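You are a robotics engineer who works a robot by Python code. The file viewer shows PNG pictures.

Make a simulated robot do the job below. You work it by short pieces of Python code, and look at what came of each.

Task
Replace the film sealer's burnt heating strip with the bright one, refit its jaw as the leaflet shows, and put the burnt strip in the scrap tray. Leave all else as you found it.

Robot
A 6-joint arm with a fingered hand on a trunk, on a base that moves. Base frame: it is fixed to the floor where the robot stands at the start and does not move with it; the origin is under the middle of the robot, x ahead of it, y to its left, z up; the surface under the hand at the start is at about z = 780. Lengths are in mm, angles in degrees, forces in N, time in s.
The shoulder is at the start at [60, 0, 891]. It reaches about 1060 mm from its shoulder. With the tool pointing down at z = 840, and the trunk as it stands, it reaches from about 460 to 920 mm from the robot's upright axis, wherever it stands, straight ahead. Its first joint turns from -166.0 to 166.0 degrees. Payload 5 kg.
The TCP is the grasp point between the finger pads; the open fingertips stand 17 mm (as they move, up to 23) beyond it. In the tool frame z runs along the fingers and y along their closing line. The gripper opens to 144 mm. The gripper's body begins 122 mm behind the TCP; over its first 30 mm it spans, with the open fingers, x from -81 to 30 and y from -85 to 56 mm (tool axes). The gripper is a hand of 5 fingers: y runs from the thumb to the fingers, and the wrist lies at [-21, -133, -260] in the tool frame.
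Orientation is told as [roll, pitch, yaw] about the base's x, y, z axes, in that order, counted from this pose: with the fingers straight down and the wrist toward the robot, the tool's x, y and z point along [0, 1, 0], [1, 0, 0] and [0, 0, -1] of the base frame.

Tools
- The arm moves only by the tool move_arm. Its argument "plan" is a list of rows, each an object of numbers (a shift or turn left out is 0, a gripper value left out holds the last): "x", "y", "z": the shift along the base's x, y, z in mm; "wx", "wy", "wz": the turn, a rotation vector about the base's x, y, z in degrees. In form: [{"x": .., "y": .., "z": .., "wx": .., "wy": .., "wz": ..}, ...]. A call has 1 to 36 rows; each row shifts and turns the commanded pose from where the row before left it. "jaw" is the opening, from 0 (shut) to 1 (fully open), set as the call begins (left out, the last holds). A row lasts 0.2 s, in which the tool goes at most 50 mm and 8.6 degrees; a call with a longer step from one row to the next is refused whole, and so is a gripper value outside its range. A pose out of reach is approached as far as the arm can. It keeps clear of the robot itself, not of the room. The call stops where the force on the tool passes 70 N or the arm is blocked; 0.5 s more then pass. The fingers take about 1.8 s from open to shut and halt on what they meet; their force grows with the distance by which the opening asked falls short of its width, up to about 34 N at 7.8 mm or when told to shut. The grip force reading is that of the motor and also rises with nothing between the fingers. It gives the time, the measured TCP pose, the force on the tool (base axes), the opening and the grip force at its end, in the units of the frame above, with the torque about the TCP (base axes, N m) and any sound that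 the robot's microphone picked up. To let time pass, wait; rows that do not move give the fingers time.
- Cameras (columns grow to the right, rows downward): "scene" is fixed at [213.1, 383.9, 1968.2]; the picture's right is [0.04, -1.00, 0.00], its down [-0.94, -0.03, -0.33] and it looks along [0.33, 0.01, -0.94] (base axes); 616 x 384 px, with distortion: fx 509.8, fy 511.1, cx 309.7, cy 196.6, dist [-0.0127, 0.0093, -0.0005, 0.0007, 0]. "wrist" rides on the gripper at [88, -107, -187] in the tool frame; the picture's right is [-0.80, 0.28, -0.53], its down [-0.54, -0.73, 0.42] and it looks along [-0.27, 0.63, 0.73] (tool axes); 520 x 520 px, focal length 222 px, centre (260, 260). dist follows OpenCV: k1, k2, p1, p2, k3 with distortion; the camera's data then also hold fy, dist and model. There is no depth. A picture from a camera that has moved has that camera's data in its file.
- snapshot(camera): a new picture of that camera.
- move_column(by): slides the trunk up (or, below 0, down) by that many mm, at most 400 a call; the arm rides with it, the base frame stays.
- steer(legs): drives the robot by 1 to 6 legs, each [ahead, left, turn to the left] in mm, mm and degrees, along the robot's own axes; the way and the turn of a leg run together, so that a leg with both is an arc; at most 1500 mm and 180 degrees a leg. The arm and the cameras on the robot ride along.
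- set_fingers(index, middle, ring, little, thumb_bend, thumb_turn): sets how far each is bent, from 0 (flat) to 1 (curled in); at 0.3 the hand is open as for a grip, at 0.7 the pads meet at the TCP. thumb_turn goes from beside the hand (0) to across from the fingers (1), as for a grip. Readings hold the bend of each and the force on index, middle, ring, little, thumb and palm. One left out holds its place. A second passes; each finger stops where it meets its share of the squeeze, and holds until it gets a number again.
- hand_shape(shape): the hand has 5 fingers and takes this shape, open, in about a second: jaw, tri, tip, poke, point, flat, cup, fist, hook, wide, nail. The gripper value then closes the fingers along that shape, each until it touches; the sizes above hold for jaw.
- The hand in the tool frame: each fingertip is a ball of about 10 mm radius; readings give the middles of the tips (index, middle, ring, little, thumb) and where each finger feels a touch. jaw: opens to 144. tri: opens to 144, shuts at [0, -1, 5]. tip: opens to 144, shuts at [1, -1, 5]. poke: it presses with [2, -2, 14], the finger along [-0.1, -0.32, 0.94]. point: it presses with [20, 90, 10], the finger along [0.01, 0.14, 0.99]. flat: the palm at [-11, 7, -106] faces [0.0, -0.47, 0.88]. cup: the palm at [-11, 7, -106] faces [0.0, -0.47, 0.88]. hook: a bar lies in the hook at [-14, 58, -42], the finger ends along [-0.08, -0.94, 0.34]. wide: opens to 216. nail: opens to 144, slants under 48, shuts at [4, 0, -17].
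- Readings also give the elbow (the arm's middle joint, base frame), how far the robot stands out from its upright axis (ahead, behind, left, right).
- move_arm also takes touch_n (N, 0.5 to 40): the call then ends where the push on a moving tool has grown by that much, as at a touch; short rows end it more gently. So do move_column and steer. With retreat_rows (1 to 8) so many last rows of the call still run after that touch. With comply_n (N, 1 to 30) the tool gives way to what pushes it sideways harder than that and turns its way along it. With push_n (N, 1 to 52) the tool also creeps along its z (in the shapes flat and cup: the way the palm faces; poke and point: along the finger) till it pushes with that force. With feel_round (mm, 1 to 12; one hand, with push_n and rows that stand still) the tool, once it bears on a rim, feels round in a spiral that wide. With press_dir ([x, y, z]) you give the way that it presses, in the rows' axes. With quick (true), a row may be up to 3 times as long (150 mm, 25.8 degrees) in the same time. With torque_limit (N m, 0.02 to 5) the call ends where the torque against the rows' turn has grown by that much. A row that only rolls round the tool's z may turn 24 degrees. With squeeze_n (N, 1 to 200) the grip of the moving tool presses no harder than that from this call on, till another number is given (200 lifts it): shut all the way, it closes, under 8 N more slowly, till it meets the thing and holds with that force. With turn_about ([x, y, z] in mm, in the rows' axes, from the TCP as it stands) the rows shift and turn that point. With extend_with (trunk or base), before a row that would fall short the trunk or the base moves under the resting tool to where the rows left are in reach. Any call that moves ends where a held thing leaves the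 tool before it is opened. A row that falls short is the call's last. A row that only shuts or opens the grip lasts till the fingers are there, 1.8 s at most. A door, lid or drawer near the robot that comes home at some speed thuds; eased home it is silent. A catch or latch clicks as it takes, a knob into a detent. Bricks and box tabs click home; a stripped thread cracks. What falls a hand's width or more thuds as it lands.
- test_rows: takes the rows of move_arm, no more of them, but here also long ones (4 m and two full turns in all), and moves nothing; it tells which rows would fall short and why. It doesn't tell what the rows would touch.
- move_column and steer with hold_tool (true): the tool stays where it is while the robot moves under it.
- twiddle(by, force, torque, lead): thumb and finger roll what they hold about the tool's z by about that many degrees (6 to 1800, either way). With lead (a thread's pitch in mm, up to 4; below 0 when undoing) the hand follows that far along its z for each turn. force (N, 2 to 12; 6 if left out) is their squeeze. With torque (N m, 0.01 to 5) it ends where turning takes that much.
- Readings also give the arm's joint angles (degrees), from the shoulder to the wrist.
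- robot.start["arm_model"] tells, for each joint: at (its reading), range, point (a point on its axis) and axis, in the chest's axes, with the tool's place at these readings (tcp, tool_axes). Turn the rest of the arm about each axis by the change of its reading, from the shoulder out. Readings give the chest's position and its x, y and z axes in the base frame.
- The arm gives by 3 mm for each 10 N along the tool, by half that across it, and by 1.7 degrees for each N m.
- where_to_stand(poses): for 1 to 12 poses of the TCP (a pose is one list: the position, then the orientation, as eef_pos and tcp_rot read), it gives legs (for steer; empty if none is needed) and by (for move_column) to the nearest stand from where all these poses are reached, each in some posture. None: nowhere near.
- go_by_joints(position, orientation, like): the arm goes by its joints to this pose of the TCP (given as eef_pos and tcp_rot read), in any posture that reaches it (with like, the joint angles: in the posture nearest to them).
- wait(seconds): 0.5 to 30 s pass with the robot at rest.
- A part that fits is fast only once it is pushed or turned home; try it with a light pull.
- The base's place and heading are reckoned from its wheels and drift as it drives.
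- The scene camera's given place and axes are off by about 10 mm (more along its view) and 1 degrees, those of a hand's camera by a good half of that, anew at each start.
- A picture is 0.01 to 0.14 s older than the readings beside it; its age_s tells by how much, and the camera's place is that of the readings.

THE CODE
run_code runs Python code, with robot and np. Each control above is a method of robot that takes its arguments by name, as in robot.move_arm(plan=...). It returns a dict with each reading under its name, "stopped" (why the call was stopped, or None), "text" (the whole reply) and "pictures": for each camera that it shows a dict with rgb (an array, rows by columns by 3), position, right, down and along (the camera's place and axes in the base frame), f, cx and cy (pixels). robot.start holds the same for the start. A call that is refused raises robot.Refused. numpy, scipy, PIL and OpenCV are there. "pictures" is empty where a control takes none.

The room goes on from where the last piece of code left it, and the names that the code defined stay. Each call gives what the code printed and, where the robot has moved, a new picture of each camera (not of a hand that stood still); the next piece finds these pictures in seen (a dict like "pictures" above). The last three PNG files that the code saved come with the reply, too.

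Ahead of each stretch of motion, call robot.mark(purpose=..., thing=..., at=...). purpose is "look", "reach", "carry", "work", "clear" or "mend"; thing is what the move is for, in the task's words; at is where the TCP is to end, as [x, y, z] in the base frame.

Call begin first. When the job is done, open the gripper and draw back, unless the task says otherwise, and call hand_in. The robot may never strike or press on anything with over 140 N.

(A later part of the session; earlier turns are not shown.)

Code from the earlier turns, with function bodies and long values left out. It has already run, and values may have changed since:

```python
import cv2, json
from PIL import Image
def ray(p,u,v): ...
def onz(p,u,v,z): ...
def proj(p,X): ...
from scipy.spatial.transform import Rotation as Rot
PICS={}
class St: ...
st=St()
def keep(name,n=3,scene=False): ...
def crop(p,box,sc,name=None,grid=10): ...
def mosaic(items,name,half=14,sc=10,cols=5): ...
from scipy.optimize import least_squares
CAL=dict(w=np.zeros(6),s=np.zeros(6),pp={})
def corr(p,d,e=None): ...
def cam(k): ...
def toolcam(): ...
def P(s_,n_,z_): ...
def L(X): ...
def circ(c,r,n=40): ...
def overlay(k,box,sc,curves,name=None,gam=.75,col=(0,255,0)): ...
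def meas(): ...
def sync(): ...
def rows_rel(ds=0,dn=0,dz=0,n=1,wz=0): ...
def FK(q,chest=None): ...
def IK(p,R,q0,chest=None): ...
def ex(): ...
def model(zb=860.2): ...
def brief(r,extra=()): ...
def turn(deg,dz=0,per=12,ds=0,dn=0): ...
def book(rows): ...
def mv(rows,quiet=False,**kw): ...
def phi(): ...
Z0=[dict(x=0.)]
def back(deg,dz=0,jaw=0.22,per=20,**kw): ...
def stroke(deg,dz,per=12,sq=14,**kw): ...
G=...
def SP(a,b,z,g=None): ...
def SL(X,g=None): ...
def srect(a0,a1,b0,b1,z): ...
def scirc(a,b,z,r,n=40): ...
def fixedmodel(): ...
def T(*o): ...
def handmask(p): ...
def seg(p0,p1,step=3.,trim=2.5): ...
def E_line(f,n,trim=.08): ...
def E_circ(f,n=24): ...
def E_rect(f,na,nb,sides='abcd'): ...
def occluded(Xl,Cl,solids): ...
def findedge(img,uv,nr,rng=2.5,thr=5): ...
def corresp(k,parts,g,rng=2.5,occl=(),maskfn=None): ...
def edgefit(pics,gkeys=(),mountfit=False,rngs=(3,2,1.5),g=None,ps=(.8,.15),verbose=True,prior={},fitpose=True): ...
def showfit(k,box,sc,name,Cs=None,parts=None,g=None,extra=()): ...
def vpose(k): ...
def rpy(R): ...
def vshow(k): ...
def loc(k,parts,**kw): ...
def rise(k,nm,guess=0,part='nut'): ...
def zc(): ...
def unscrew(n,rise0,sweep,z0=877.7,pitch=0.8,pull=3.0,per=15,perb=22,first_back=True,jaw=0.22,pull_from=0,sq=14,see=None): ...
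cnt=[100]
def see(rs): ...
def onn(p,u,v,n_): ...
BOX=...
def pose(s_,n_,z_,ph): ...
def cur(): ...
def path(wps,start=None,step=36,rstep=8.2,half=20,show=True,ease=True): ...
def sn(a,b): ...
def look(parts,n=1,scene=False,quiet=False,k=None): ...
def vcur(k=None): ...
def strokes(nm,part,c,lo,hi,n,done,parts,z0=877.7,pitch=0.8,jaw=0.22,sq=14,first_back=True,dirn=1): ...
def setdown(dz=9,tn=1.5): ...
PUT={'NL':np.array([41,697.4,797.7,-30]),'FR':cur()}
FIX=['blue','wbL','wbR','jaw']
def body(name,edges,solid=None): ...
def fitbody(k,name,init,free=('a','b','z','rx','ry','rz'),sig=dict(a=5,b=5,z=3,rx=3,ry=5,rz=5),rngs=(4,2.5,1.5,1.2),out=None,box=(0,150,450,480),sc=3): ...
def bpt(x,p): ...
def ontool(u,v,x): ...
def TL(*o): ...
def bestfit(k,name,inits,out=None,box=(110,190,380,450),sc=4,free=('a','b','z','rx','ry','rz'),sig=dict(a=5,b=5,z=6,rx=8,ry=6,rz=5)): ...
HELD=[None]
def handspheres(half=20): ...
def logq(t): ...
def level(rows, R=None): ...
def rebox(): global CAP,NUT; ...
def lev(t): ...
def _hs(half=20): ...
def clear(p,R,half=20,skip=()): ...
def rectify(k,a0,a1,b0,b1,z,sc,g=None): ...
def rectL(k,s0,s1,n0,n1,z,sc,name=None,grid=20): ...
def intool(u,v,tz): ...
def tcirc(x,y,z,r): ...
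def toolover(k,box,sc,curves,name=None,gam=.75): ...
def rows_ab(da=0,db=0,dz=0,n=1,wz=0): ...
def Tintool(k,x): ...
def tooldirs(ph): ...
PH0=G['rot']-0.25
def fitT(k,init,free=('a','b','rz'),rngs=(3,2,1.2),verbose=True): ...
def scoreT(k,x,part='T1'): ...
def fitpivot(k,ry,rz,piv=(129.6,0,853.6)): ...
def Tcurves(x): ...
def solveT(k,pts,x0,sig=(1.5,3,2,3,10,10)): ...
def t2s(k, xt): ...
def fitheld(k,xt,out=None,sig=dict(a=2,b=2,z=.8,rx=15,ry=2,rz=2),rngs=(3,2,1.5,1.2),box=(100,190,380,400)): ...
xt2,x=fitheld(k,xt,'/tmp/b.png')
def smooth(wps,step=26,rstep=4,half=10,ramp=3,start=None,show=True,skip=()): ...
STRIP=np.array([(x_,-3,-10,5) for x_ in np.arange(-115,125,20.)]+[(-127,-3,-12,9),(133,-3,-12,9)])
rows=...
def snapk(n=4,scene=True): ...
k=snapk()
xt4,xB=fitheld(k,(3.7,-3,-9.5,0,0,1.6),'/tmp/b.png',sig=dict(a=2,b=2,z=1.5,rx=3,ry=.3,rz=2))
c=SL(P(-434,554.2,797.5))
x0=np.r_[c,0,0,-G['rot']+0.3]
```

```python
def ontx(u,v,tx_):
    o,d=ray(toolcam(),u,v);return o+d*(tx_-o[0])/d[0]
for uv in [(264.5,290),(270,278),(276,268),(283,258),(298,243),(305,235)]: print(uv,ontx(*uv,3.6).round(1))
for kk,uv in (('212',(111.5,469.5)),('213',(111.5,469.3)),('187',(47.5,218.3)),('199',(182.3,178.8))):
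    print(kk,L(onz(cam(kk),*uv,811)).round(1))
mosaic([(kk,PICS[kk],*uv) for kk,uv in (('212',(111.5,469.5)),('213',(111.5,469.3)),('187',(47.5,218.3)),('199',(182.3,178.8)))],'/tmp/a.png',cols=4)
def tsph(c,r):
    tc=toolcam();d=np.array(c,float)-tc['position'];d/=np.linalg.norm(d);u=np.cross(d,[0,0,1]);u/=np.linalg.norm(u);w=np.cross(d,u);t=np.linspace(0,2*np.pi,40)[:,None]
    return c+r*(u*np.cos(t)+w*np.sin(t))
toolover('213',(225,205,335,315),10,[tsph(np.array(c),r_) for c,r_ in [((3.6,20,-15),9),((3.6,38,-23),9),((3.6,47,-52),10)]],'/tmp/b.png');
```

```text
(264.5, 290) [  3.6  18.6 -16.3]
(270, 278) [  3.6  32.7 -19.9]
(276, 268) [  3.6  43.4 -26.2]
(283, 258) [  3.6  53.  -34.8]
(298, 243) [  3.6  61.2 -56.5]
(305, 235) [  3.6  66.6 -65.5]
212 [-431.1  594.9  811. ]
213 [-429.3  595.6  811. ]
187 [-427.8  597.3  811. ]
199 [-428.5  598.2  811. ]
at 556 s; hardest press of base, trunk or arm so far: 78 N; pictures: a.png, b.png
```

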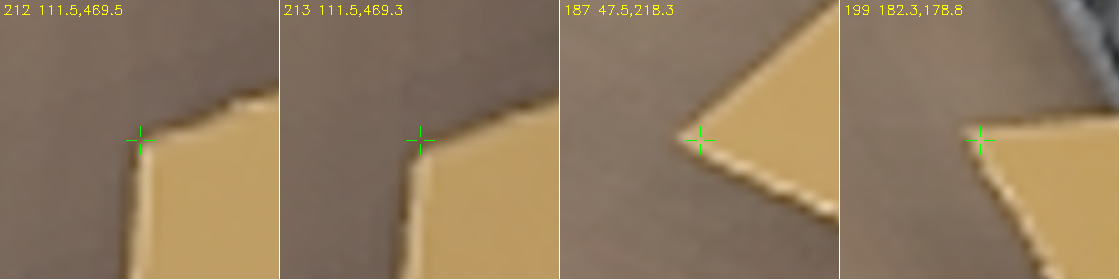

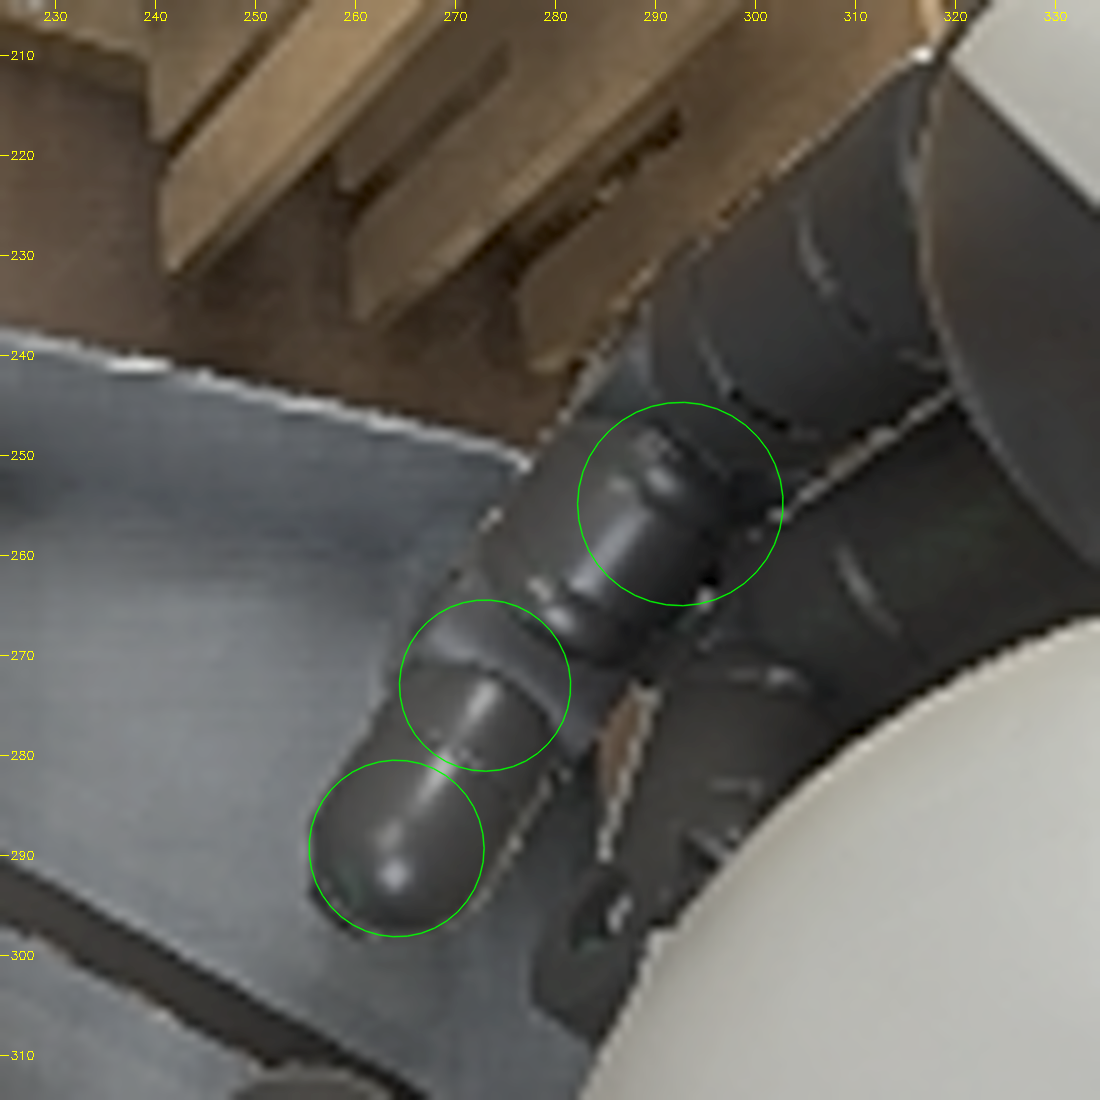

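```python
BOX['sheet']=(-440,-330,596,813,809,811.5)
cN=np.array([-434.3,554.6]);tx,ty=tooldirs(4);tg=cN-2*tx+0.8*ty;print(tg)
robot.mark(purpose='reach',thing='bright heating strip',at=P(*tg,788.5).round(1).tolist())
c=cur()
r=mv(rows_rel(0,0,7,1)+rows_rel(0,0,11,1))
rows=path([(-505,675,832,52),(-465,610,832,26),(-438,566,820,8),(*tg,806,4)],half=14)
r=mv(rows+Z0,jaw=0.055)
k=snapk()
xN=fitbody(k,'T',np.r_[SL(P(*cN,797.5)),0,0,2.0],free=('a','b','z','rz'),sig=dict(a=3,b=3,z=.8,rz=1),rngs=(4,2.5,1.5,1.2));print(L(SP(*xN[:3])).round(2),Tintool(k,xN).round(1))
overlay(k,(100,190,380,400),5,Tcurves(xN),'/tmp/a.png');
```

```text
[-432.36067708  555.53756419]
t 556.4 L [-523.8  701.4  819.8] rot [0.1, -0.2, 81.0] F [ 0.1 -0.3  0.6] M [-0.    0.02  0.  ] open 17.5 ff 0.1 0.0 tips [3.6, 20.0, -14.6] [2.7, -20.4, -17.8]
9 rows; clearance {'shelf': 28, 'trayN': 28, 'trayF': 34, 'holder': 6, 'table': 32, 'sheet': 17}
t 558.6 L [-433.   556.1  808. ] rot [0.4, -0.2, 22.2] F [-0.3  1.3 -0.7] M [0.   0.   0.01] open 8.1 ff 0.0 0.0 tips [4.7, 14.9, -16.0] [2.4, -15.1, -17.9]
{'Ta': (np.float64(-349.12), np.float64(0.25)), 'Tb': (np.float64(-35.98), np.float64(0.42)), 'Tz': (np.float64(797.47), np.float64(0.75)), 'Trz': (np.float64(2.03), np.float64(0.1))}
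214 n 91 mad 0.1 [0. 0. 0. 0. 0. 0.]
[-434.74  553.05  797.47] [[ 1.295e+02  5.900e+00  1.060e+01]
 [-1.000e-01 -3.700e+00  9.600e+00]
 [-1.298e+02 -1.330e+01  8.600e+00]]
at 559 s; hardest press of base, trunk or arm so far: 78 N; pictures: scene, wrist, a.png
```

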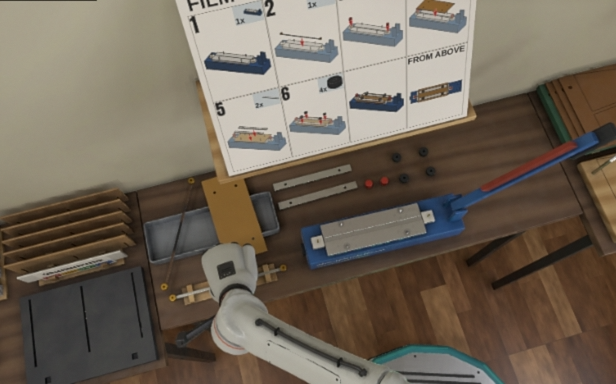

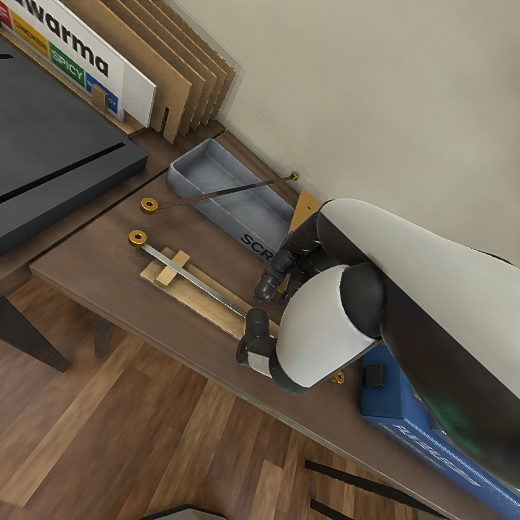

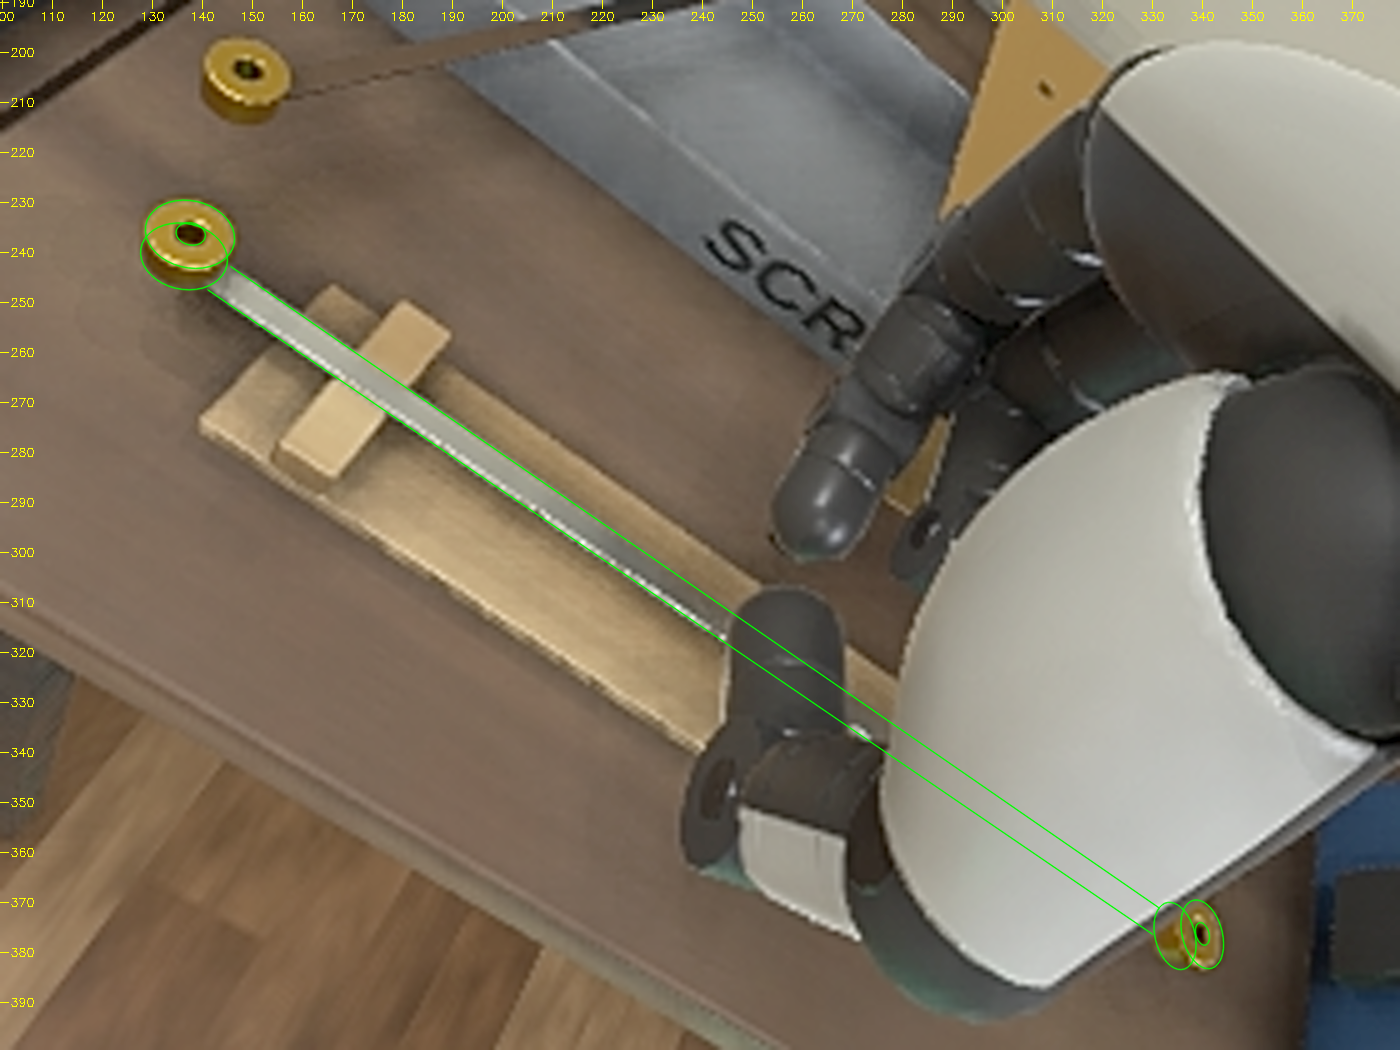

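```python
v=vcur(k);tx,ty=tooldirs(v[3]);d=-2.4*tx-2.7*ty
r=mv(level(rows_rel(d[0],d[1],-5,1)+rows_rel(0,0,-13.6,3)),touch_n=1.8)
k=snapk()
xN=fitbody(k,'T',xN,free=('a','b','z','rz'),sig=dict(a=3,b=3,z=.8,rz=1),rngs=(4,2.5,1.5,1.2));print(L(SP(*xN[:3])).round(2),Tintool(k,xN).round(1))
overlay(k,(100,190,380,400),5,Tcurves(xN),'/tmp/a.png');
```

```text
t 559.8 L [-430.8  553.7  789. ] rot [-0.3, 0.1, 22.3] F [-0.2  0.4  0. ] M [0.01 0.02 0.03] open 8.1 ff 0.1 0.0 tips [4.7, 14.9, -16.0] [2.4, -15.1, -17.9]
{'Ta': (np.float64(-348.9), np.float64(0.27)), 'Tb': (np.float64(-34.74), np.float64(0.47)), 'Tz': (np.float64(797.68), np.float64(0.74)), 'Trz': (np.float64(1.96), np.float64(0.11))}
215 n 91 mad 0.1 [0. 0. 0. 0. 0. 0.]
[-434.49  554.29  797.68] [[ 132.8   10.7   -9.7]
 [   3.1    0.7   -9. ]
 [-126.5   -9.3   -8.3]]
at 560 s; hardest press of base, trunk or arm so far: 78 N; pictures: scene, wrist, a.png
```

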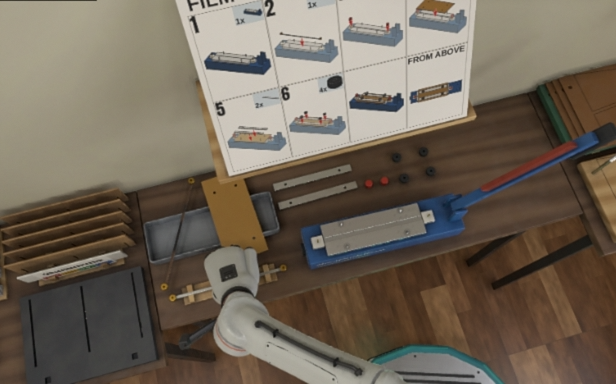

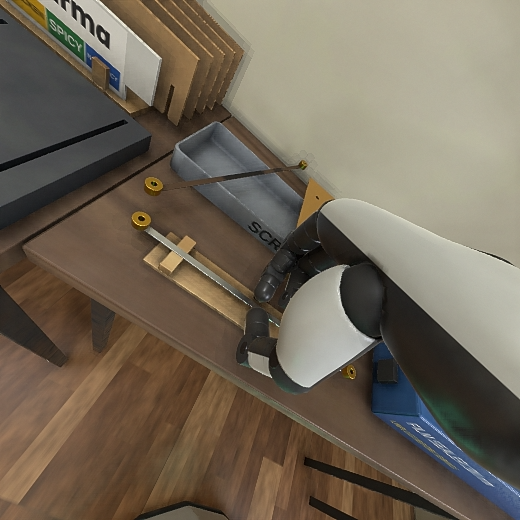

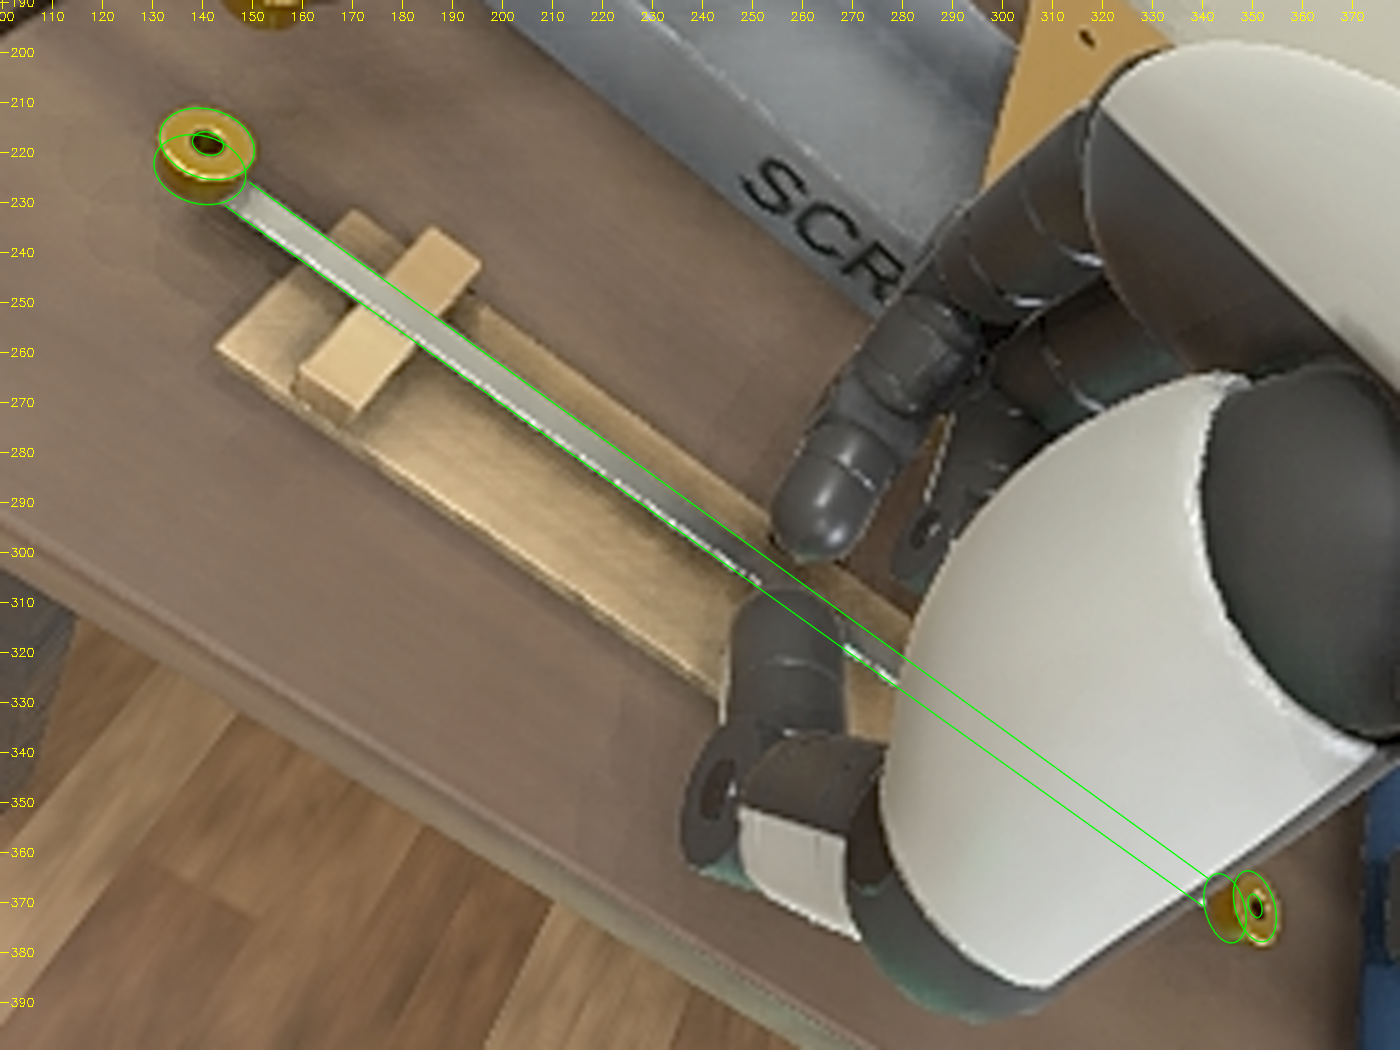

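```python
robot.mark(purpose='carry',thing='bright heating strip',at=P(*sn(3,3),846).round(1).tolist())
r=mv(Z0*2+rows_rel(-0.3,2.3,0.3,3,-4.6)+Z0*2,jaw=0,squeeze_n=6)
k=snapk()
xt5,x=fitheld(k,(3,-2.8,-8.5,3,0,0.3),'/tmp/a.png')
r=mv(rows_rel(0,0,2,1)+rows_rel(0,0,8,3)+Z0,touch_n=3)
k=snapk()
xt6,x=fitheld(k,(3,-3,-8.3,7,-1,1.2),'/tmp/b.png')
```

```text
t 561.6 L [-430.5  555.   789.8] rot [-0.3, 0.4, 17.6] F [-0.3  0.2 -0.2] M [ 0.01 -0.01  0.01] open 0.0 ff 4.8 7.1 tips [4.3, 8.2, -15.9] [3.3, -10.8, -18.2]
   + touch [[2.4, 1.2, -10.2], None, None, None, [3.7, -3.9, -9.6]]
{'Ta': (np.float64(-348.94), np.float64(0.44)), 'Tb': (np.float64(-33.78), np.float64(0.48)), 'Tz': (np.float64(796.01), np.float64(0.77)), 'Trx': (np.float64(22.17), np.float64(1.82)), 'Try': (np.float64(-0.34), np.float64(0.97)), 'Trz': (np.float64(1.48), np.float64(0.56))}
216 n 87 mad 0.19 [0. 0. 0. 0. 0. 0.]
in tool [ 2.570e+00 -6.500e-01 -8.560e+00  2.217e+01  1.000e-02 -4.600e-01] ends (sealer) [-478.9  -37.1  795.2] [-219.   -30.4  796.8]
t 563.4 L [-429.2  554.6  798.5] rot [-0.3, 0.3, 17.6] F [-1.2 -0.2 -0.6] M [ 0.04 -0.01 -0.01] open 0.0 ff 4.8 7.1 tips [4.3, 8.2, -15.9] [3.3, -10.8, -18.2]
   + touch [[3.6, 1.2, -9.6], None, None, None, [5.2, -3.2, -10.4]]
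{'Ta': (np.float64(-346.02), np.float64(0.58)), 'Tb': (np.float64(-38.1), np.float64(0.47)), 'Tz': (np.float64(806.55), np.float64(0.78)), 'Trx': (np.float64(10.46), np.float64(2.39)), 'Try': (np.float64(-1.63), np.float64(1.13)), 'Trz': (np.float64(2.03), np.float64(0.66))}
217 n 68 mad 0.36 [0. 0. 0. 0. 0. 0.]
in tool [ 2.52 -5.08 -7.99 10.46 -1.36  0.09] ends (sealer) [-475.9  -42.7  802.9] [-216.2  -33.5  810.2]
at 563 s; hardest press of base, trunk or arm so far: 78 N; pictures: scene, wrist, a.png, b.png
```

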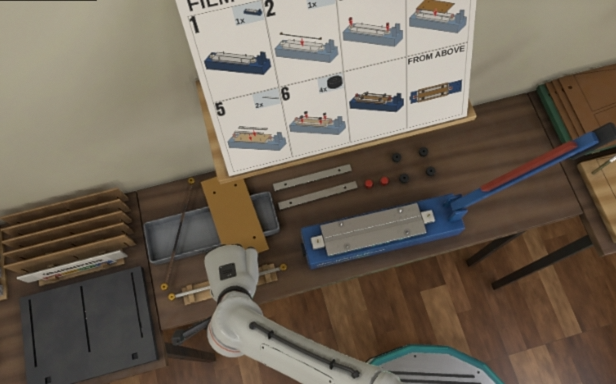

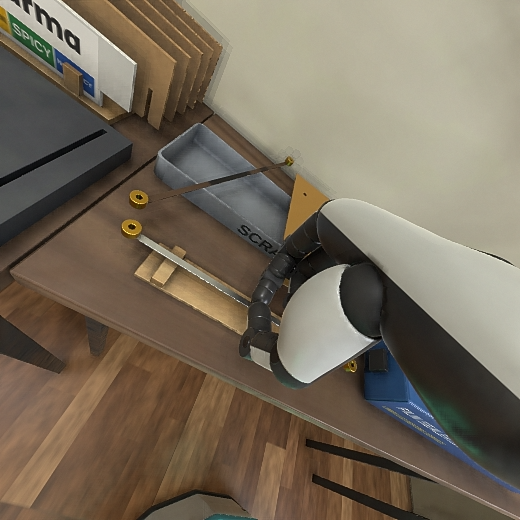

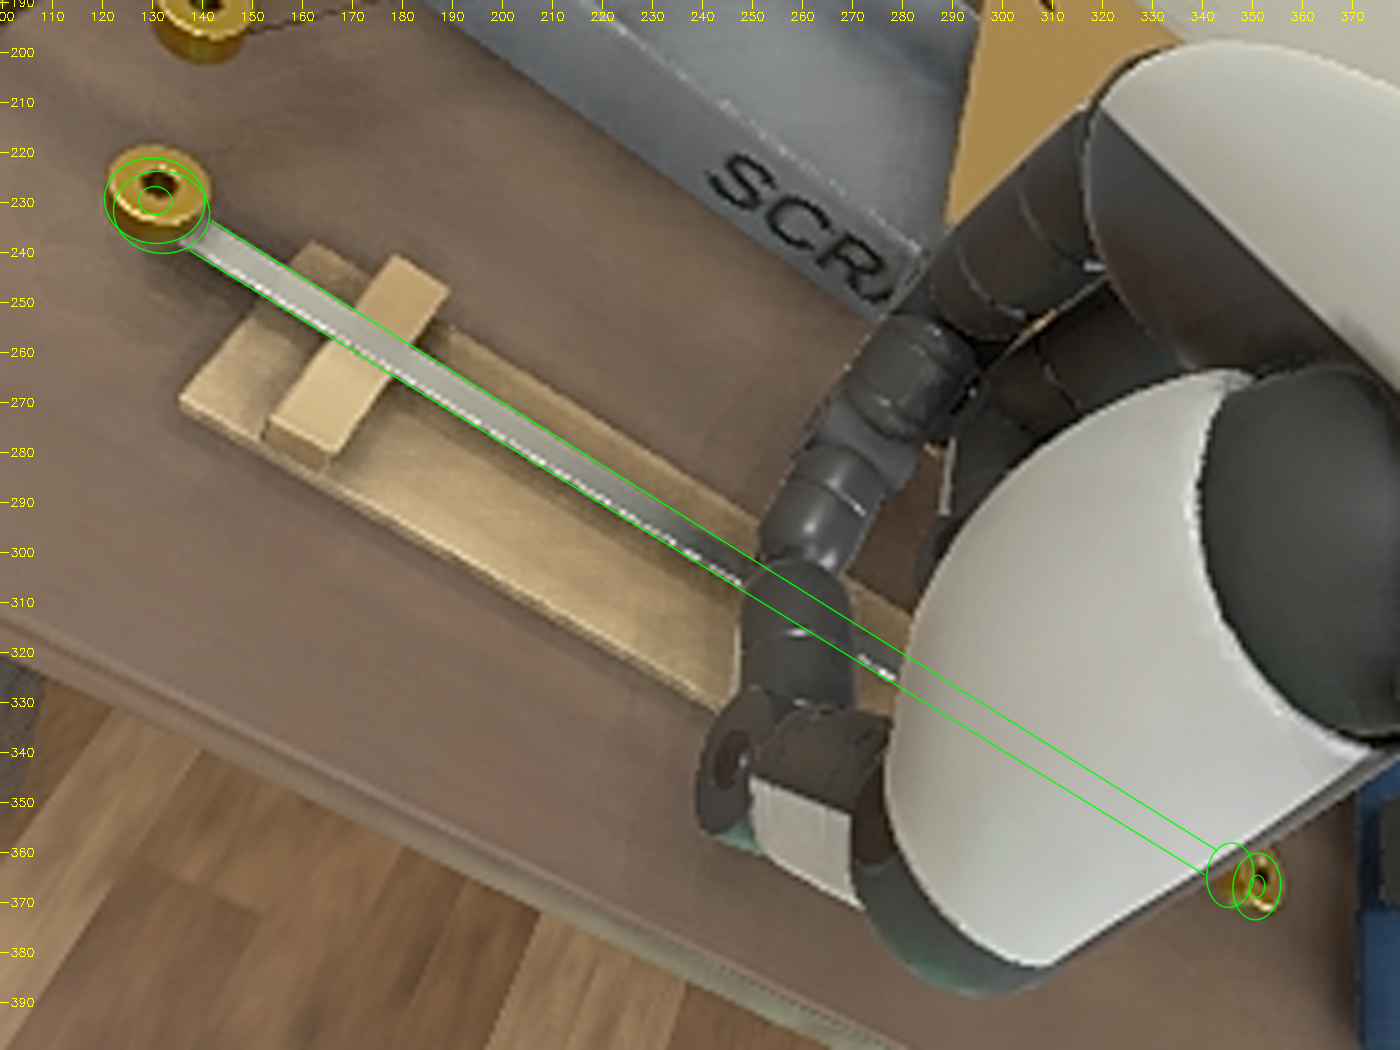

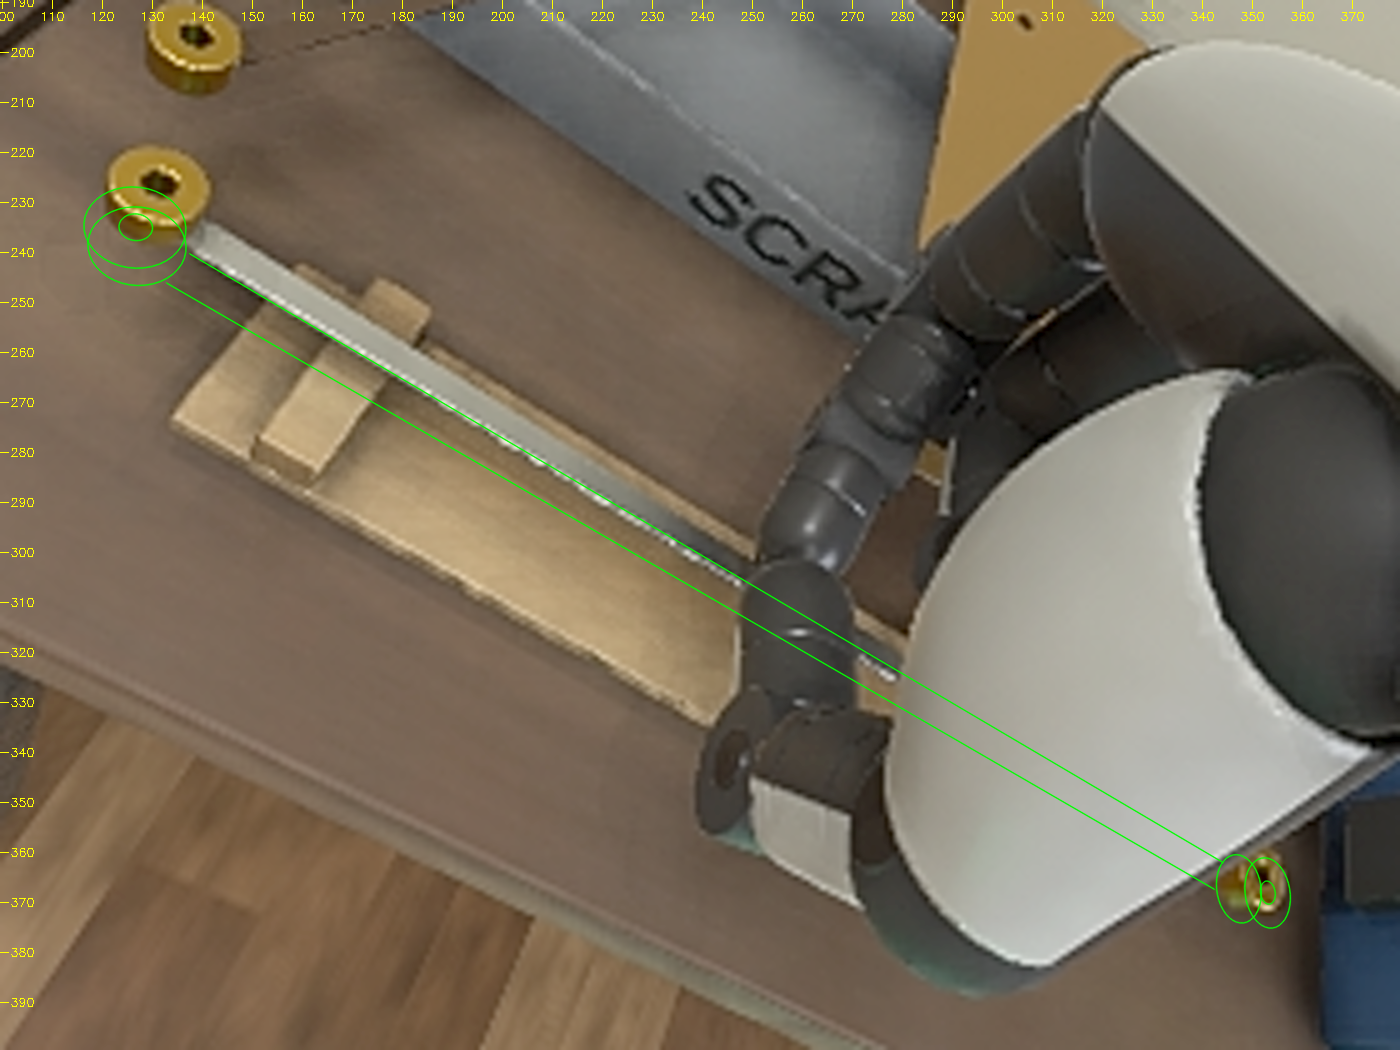

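```python
keep('217b',16);CAL['pp']['217b']=np.zeros(6);PICS['217b']['shape']='nail'
def Rt(xt): # strip axes in tool frame: strip +a = -tool x, +b = tool y, +z = -tool z
    return np.diag([-1.,1,-1])@Rot.from_euler('xyz',xt[3:],degrees=True).as_matrix()
def tpt(xt,q): return np.atleast_2d(q)@Rt(xt).T+xt[:3]
_t=np.arange(36)*2*np.pi/36
def _circ(a,z,r,sel=None):
    t=_t if sel is None else _t[sel];return np.c_[a+r*np.cos(t),r*np.sin(t),np.full(len(t),z)],np.c_[-np.sin(t),np.cos(t),0*t]
def _line(a0,a1,b,z,n): return np.c_[np.linspace(a0,a1,n),np.full(n,b),np.full(n,z)],np.tile([1.,0,0],(n,1))
def Tedges():
    return [_circ(-130,8,7),_circ(-130,8,2.3,slice(0,None,3)),_circ(-130,0,7,slice(24,32)),_line(-119,-20,-3,0,30),_line(-119,-20,3,1,30),_line(22,30,-3,0,3),_line(22,30,3,1,3),_circ(130,8,7,np.r_[0:4,22:36])]
def fittool(k,xt,sig=(2,2,1,8,2,2),rngs=(2,1.5,1.2),out=None,pts=()):
    tc=toolcam();img=cv2.GaussianBlur(np.sqrt(PICS[k]['rgb'].astype(np.float32))*16,(0,0),.5);x0=np.array(xt,float);xt=x0.copy()
    for rng in rngs:
        C=[]
        for X,Tn in Tedges():
            uv=proj(tc,tpt(xt,X));t=proj(tc,tpt(xt,X+Tn*.3))-uv;t/=np.linalg.norm(t,axis=1)[:,None];nr=np.c_[-t[:,1],t[:,0]]
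            e,ok=findedge(img,uv,nr,rng);C.append((X[ok],e[ok],nr[ok]))
        def f(x):
            d=np.concatenate([((proj(tc,tpt(x,X))-e)*nr).sum(1) for X,e,nr in C if len(X)])/.35
            return np.r_[np.sign(d)*np.sqrt(np.log1p(d*d))*.6,(x-x0)/sig,np.concatenate([(proj(tc,tpt(x,q))[0]-uv)/.3 for q,uv in pts]) if len(pts) else []]
        o=least_squares(f,xt);xt=o.x
    print('tool pose',xt.round(2),'sd',np.sqrt(np.diag(np.linalg.inv(o.jac.T@o.jac))).round(2),'ends',tpt(xt,[[-130,0,0],[130,0,0]]).round(1).tolist())
    if out:
        t=np.linspace(0,2*np.pi,40);cs=[tpt(xt,np.c_[a+r_*np.cos(t),r_*np.sin(t),np.full(40,z)]) for a in(-130,130) for z,r_ in((8,7),(0,7),(8,2.3))]+[tpt(xt,[[-123,b,z],[123,b,z]]) for b,z in((-3,0),(3,1))]
        u=np.round(proj(tc,tpt(xt,[[-130,0,5],[130,0,5]]))).astype(int)
        T_=[[toolover(k,(q[0]-17,q[1]-17,q[0]+17,q[1]+17),14,cc) for q in u] for cc in (cs,[])]
        Image.fromarray(np.vstack([np.hstack(t_) for t_ in T_])).save(out)
    return xt
xt7=fittool('217b',(2.7,-1.2,-9.3,0,0,-0.3),out='/tmp/a.png')
```

```text
tool pose [ 3.48 -1.39 -9.57  2.13 -0.24 -0.57] sd [0.33 0.32 0.52 0.83 0.36 0.21] ends [[133.5, -0.1, -9.0], [-126.5, -2.7, -10.1]]
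at 563 s; hardest press of base, trunk or arm so far: 78 N; pictures: a.png
```

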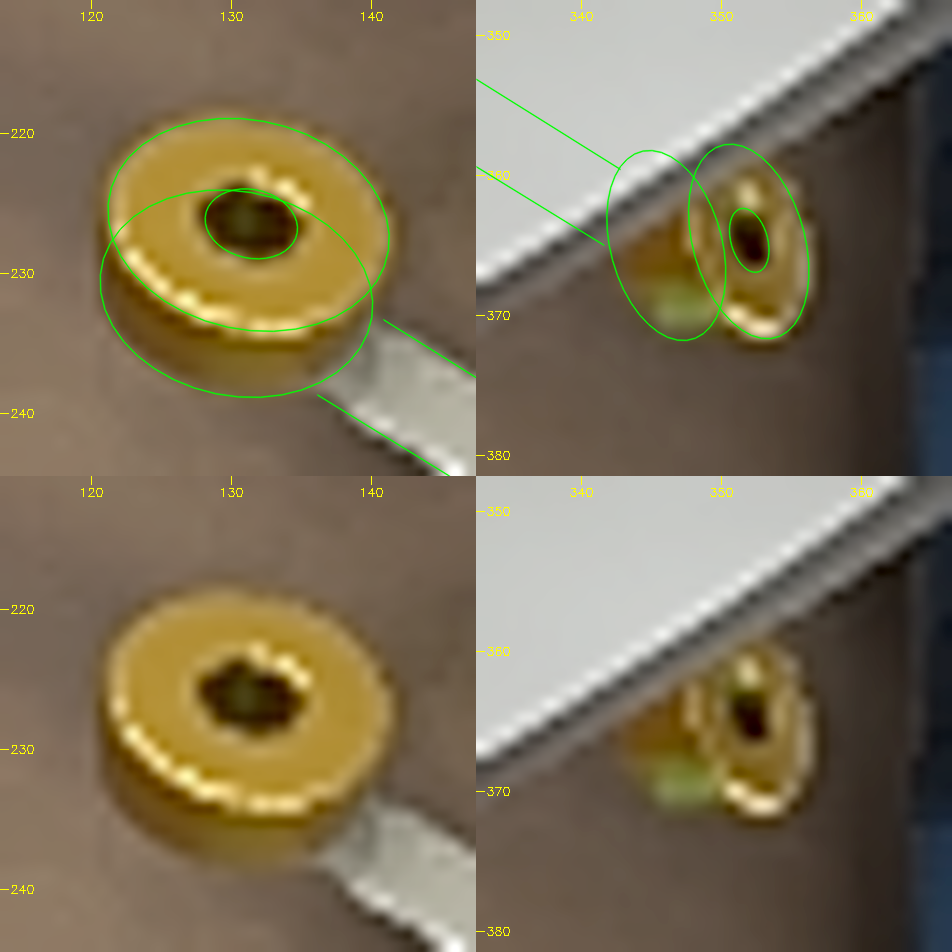

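```python
HELD[0]=STRIP.copy()
tg=sn(3.5,1.4)
rows=smooth([(-429,554,830,0),(-410,556,868,0),(-330,565,884,-0.6),(-160,578,884,-1.2),(*tg,877,PH0+0.57),(*tg,866,PH0+0.57)],step=32,ramp=2)
r=mv(level(rows)+Z0)
k=look(FIX,12,True)
xt8=fittool(k,xt7,out='/tmp/a.png')
def ends(k,xt):
    p,R=vpose(k);return np.array([SL(p+R@q) for q in tpt(xt,[[-130,0,0],[130,0,0]])])
print(ends(k,xt8).round(2))
def pincurves():
    t=np.linspace(0,2*np.pi,24);o=[]
    for a in(-130,130):
        o+=[SP(a+1.5*np.cos(t),1.5*np.sin(t),np.full(24,z)) for z in(853.1,867)]
        s=np.sign(a);o.append(SP(np.array([117,143.6,143.6,117,117])*s,np.array([-1,-1,1,1,-1])*13.1,np.full(5,853.1)))
    return o
Image.fromarray(np.hstack([overlay(k,(110,205,170,265),11,pincurves()),overlay(k,(310,340,370,400),11,pincurves())])).save('/tmp/b.png')
```

```text
16 rows; clearance {'base': 28, 'jaw': 14, 'posts': 30, 'studs': 3, 'holder': -4, 'inlet': 38, 'table': 22, 'sheet': 12, 'pinL': -2, 'pinR': -2, 'lever': 27}
t 567.1 L [-81.  580.4 864.9] rot [-0.1, -0.2, 16.2] F [ 0.4 -0.  -0.6] M [0.   0.01 0.01] open 0.0 ff 5.9 7.8 tips [4.3, 8.2, -15.9] [3.3, -10.8, -18.2]
   + touch [[2.5, 1.9, -10.4], None, None, None, [5.8, -3.9, -9.9]]
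218 vision [  2.84   3.3  865.98] [-0.01 -0.04  0.38] read [  3.6   2.1 864.9] [-0.1 -0.2  0.4]
tool pose [ 3.65 -0.69 -8.88  0.98 -1.04 -1.45] sd [0.41 0.37 0.61 0.9  0.43 0.25] ends [[133.6, 2.6, -6.5], [-126.3, -4.0, -11.2]]
[[-1.3077e+02  5.0100e+00  8.7247e+02]
 [ 1.2914e+02  1.5000e-01  8.7724e+02]]
at 567 s; hardest press of base, trunk or arm so far: 78 N; pictures: scene, wrist, a.png, b.png
```

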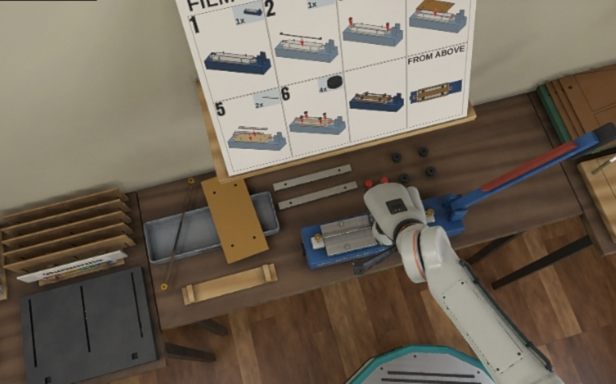

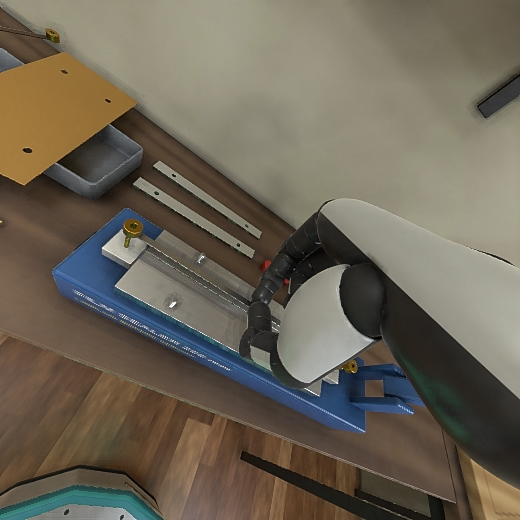

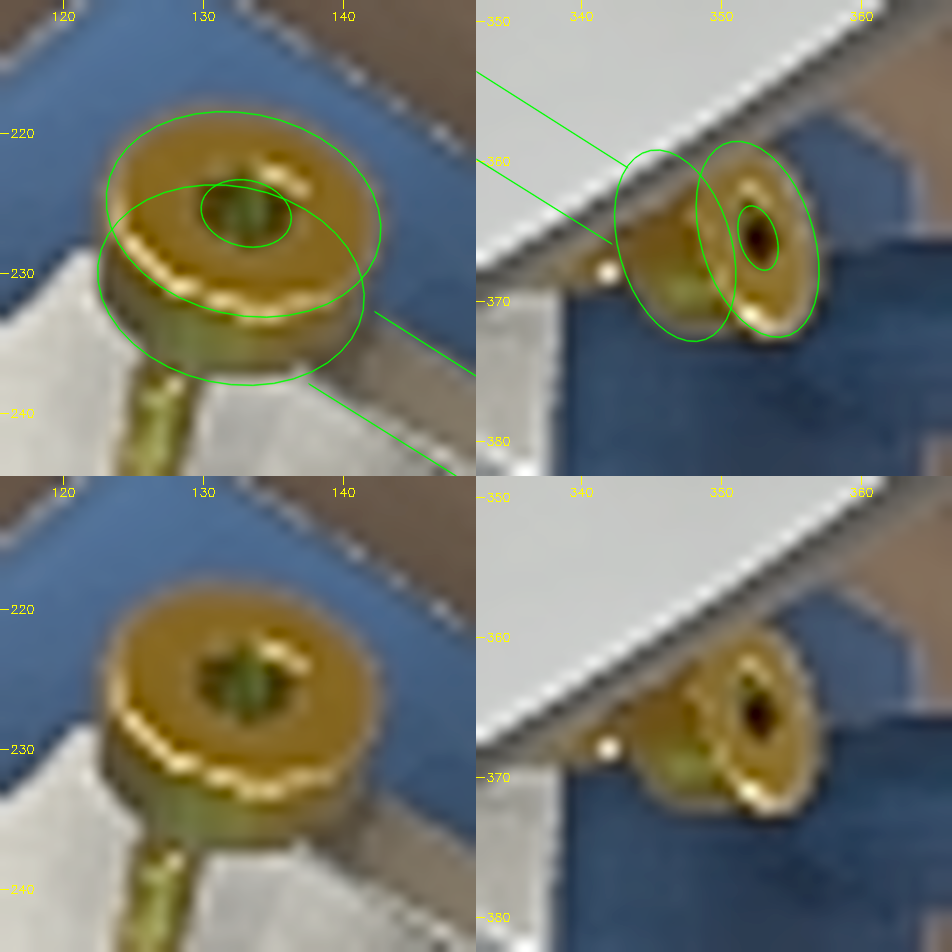

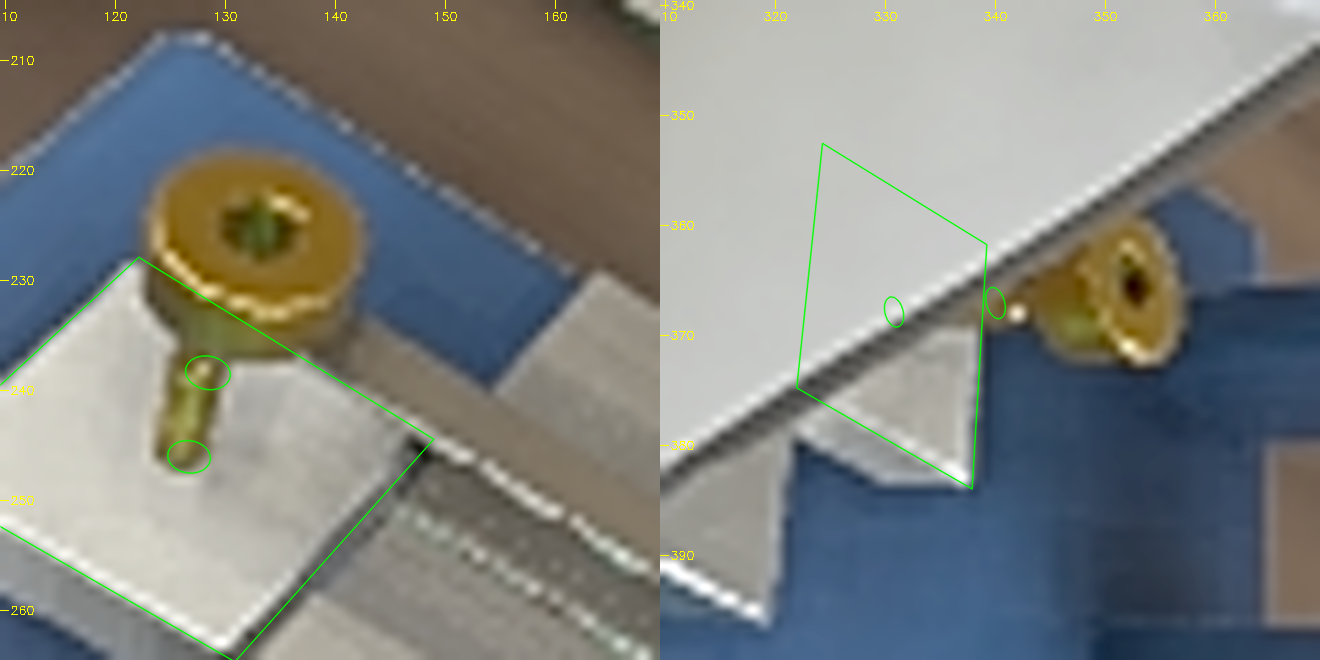

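```python
def pinmask(k,uv,half):
    p=PICS[k]['rgb'].astype(float);return p
def fitpin(k,a0,zr=(855,866),verbose=True,fixb=None):
    # silhouette edges of the shaft plus the foot's near arc
    pc=cam(k);img=cv2.GaussianBlur(np.sqrt(PICS[k]['rgb'].astype(np.float32))*16,(0,0),.5);Cl=SL(pc['position']);x=np.array([a0,0.,1.5])
    def model(x):
        d=Cl[:2]-x[:2];d/=np.linalg.norm(d);u=np.array([-d[1],d[0]]);zz=np.linspace(*zr,8);X=[];T=[]
        for s in(-1,1):
            X+=[np.r_[x[:2]+s*u*x[2],z] for z in zz];T+=[[0,0,1.]]*len(zz)
        for t in np.radians([-50,-25,0,25,50]):
            w=d*np.cos(t)+u*np.sin(t);X.append(np.r_[x[:2]+w*x[2],853.1]);T.append([-w[1],w[0],0])
        return np.array(X),np.array(T)
    for rng in(2,1.2,1):
        X,T=model(x);uv=proj(pc,SP(*X.T));t=proj(pc,SP(*(X+T*.3).T))-uv;t/=np.linalg.norm(t,axis=1)[:,None];nr=np.c_[-t[:,1],t[:,0]]
        e,ok=findedge(img,uv,nr,rng)
        o=least_squares(lambda x:np.r_[((proj(pc,SP(*model(x)[0].T))-e)*nr).sum(1)[ok],(x[2]-1.5)*.3],x,loss='soft_l1',f_scale=.3);x=o.x
    if verbose: print(k,x.round(2),ok.sum(),np.abs(o.fun).mean().round(2))
    return x
for kk in ('195b','196','205','206','207b','208b','209','210'): fitpin(kk,-130.8)
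pl=fitpin('218',-130.8,(855,864))
def pin3(a,b,top=869.5):
    t=np.linspace(0,2*np.pi,24);return [SP(a+1.5*np.cos(t),b+1.5*np.sin(t),np.full(24,z)) for z in(853.1,top-1.5)]+[SP(a,b,top)[None]]
Image.fromarray(np.vstack([np.hstack([overlay('210',(143,210,173,240),16,pin3(-130.8,0)),overlay('218',(112,222,142,252),16,pin3(*pl[:2])),overlay('218',(328,352,358,382),16,pin3(129.6,0))]),np.hstack([overlay('210',(143,210,173,240),16,[]),overlay('218',(112,222,142,252),16,[]),overlay('218',(328,352,358,382),16,[])])])).save('/tmp/a.png')
Image.fromarray(np.vstack([np.hstack([crop(PICS[q],(306,230,330,254),20) for q in('S182','S218')]),np.hstack([crop(PICS[q],(417,204,441,228),20) for q in('S187','S218')])])).save('/tmp/b.png')
```

```text
195b [-1.3082e+02  6.0000e-02  1.8400e+00] 21 0.04
196 [-130.87    0.3     1.83] 21 0.06
205 [-130.84    0.21    1.85] 21 0.05
206 [-130.98    0.45    1.87] 21 0.06
207b [-130.88    0.38    1.82] 21 0.05
208b [-130.89    0.51    1.85] 21 0.04
209 [-130.84    0.17    1.81] 21 0.05
210 [-130.86    0.26    1.85] 21 0.04
218 [-1.3081e+02  3.0000e-02  1.8400e+00] 21 0.07
at 567 s; hardest press of base, trunk or arm so far: 78 N; pictures: a.png, b.png
```

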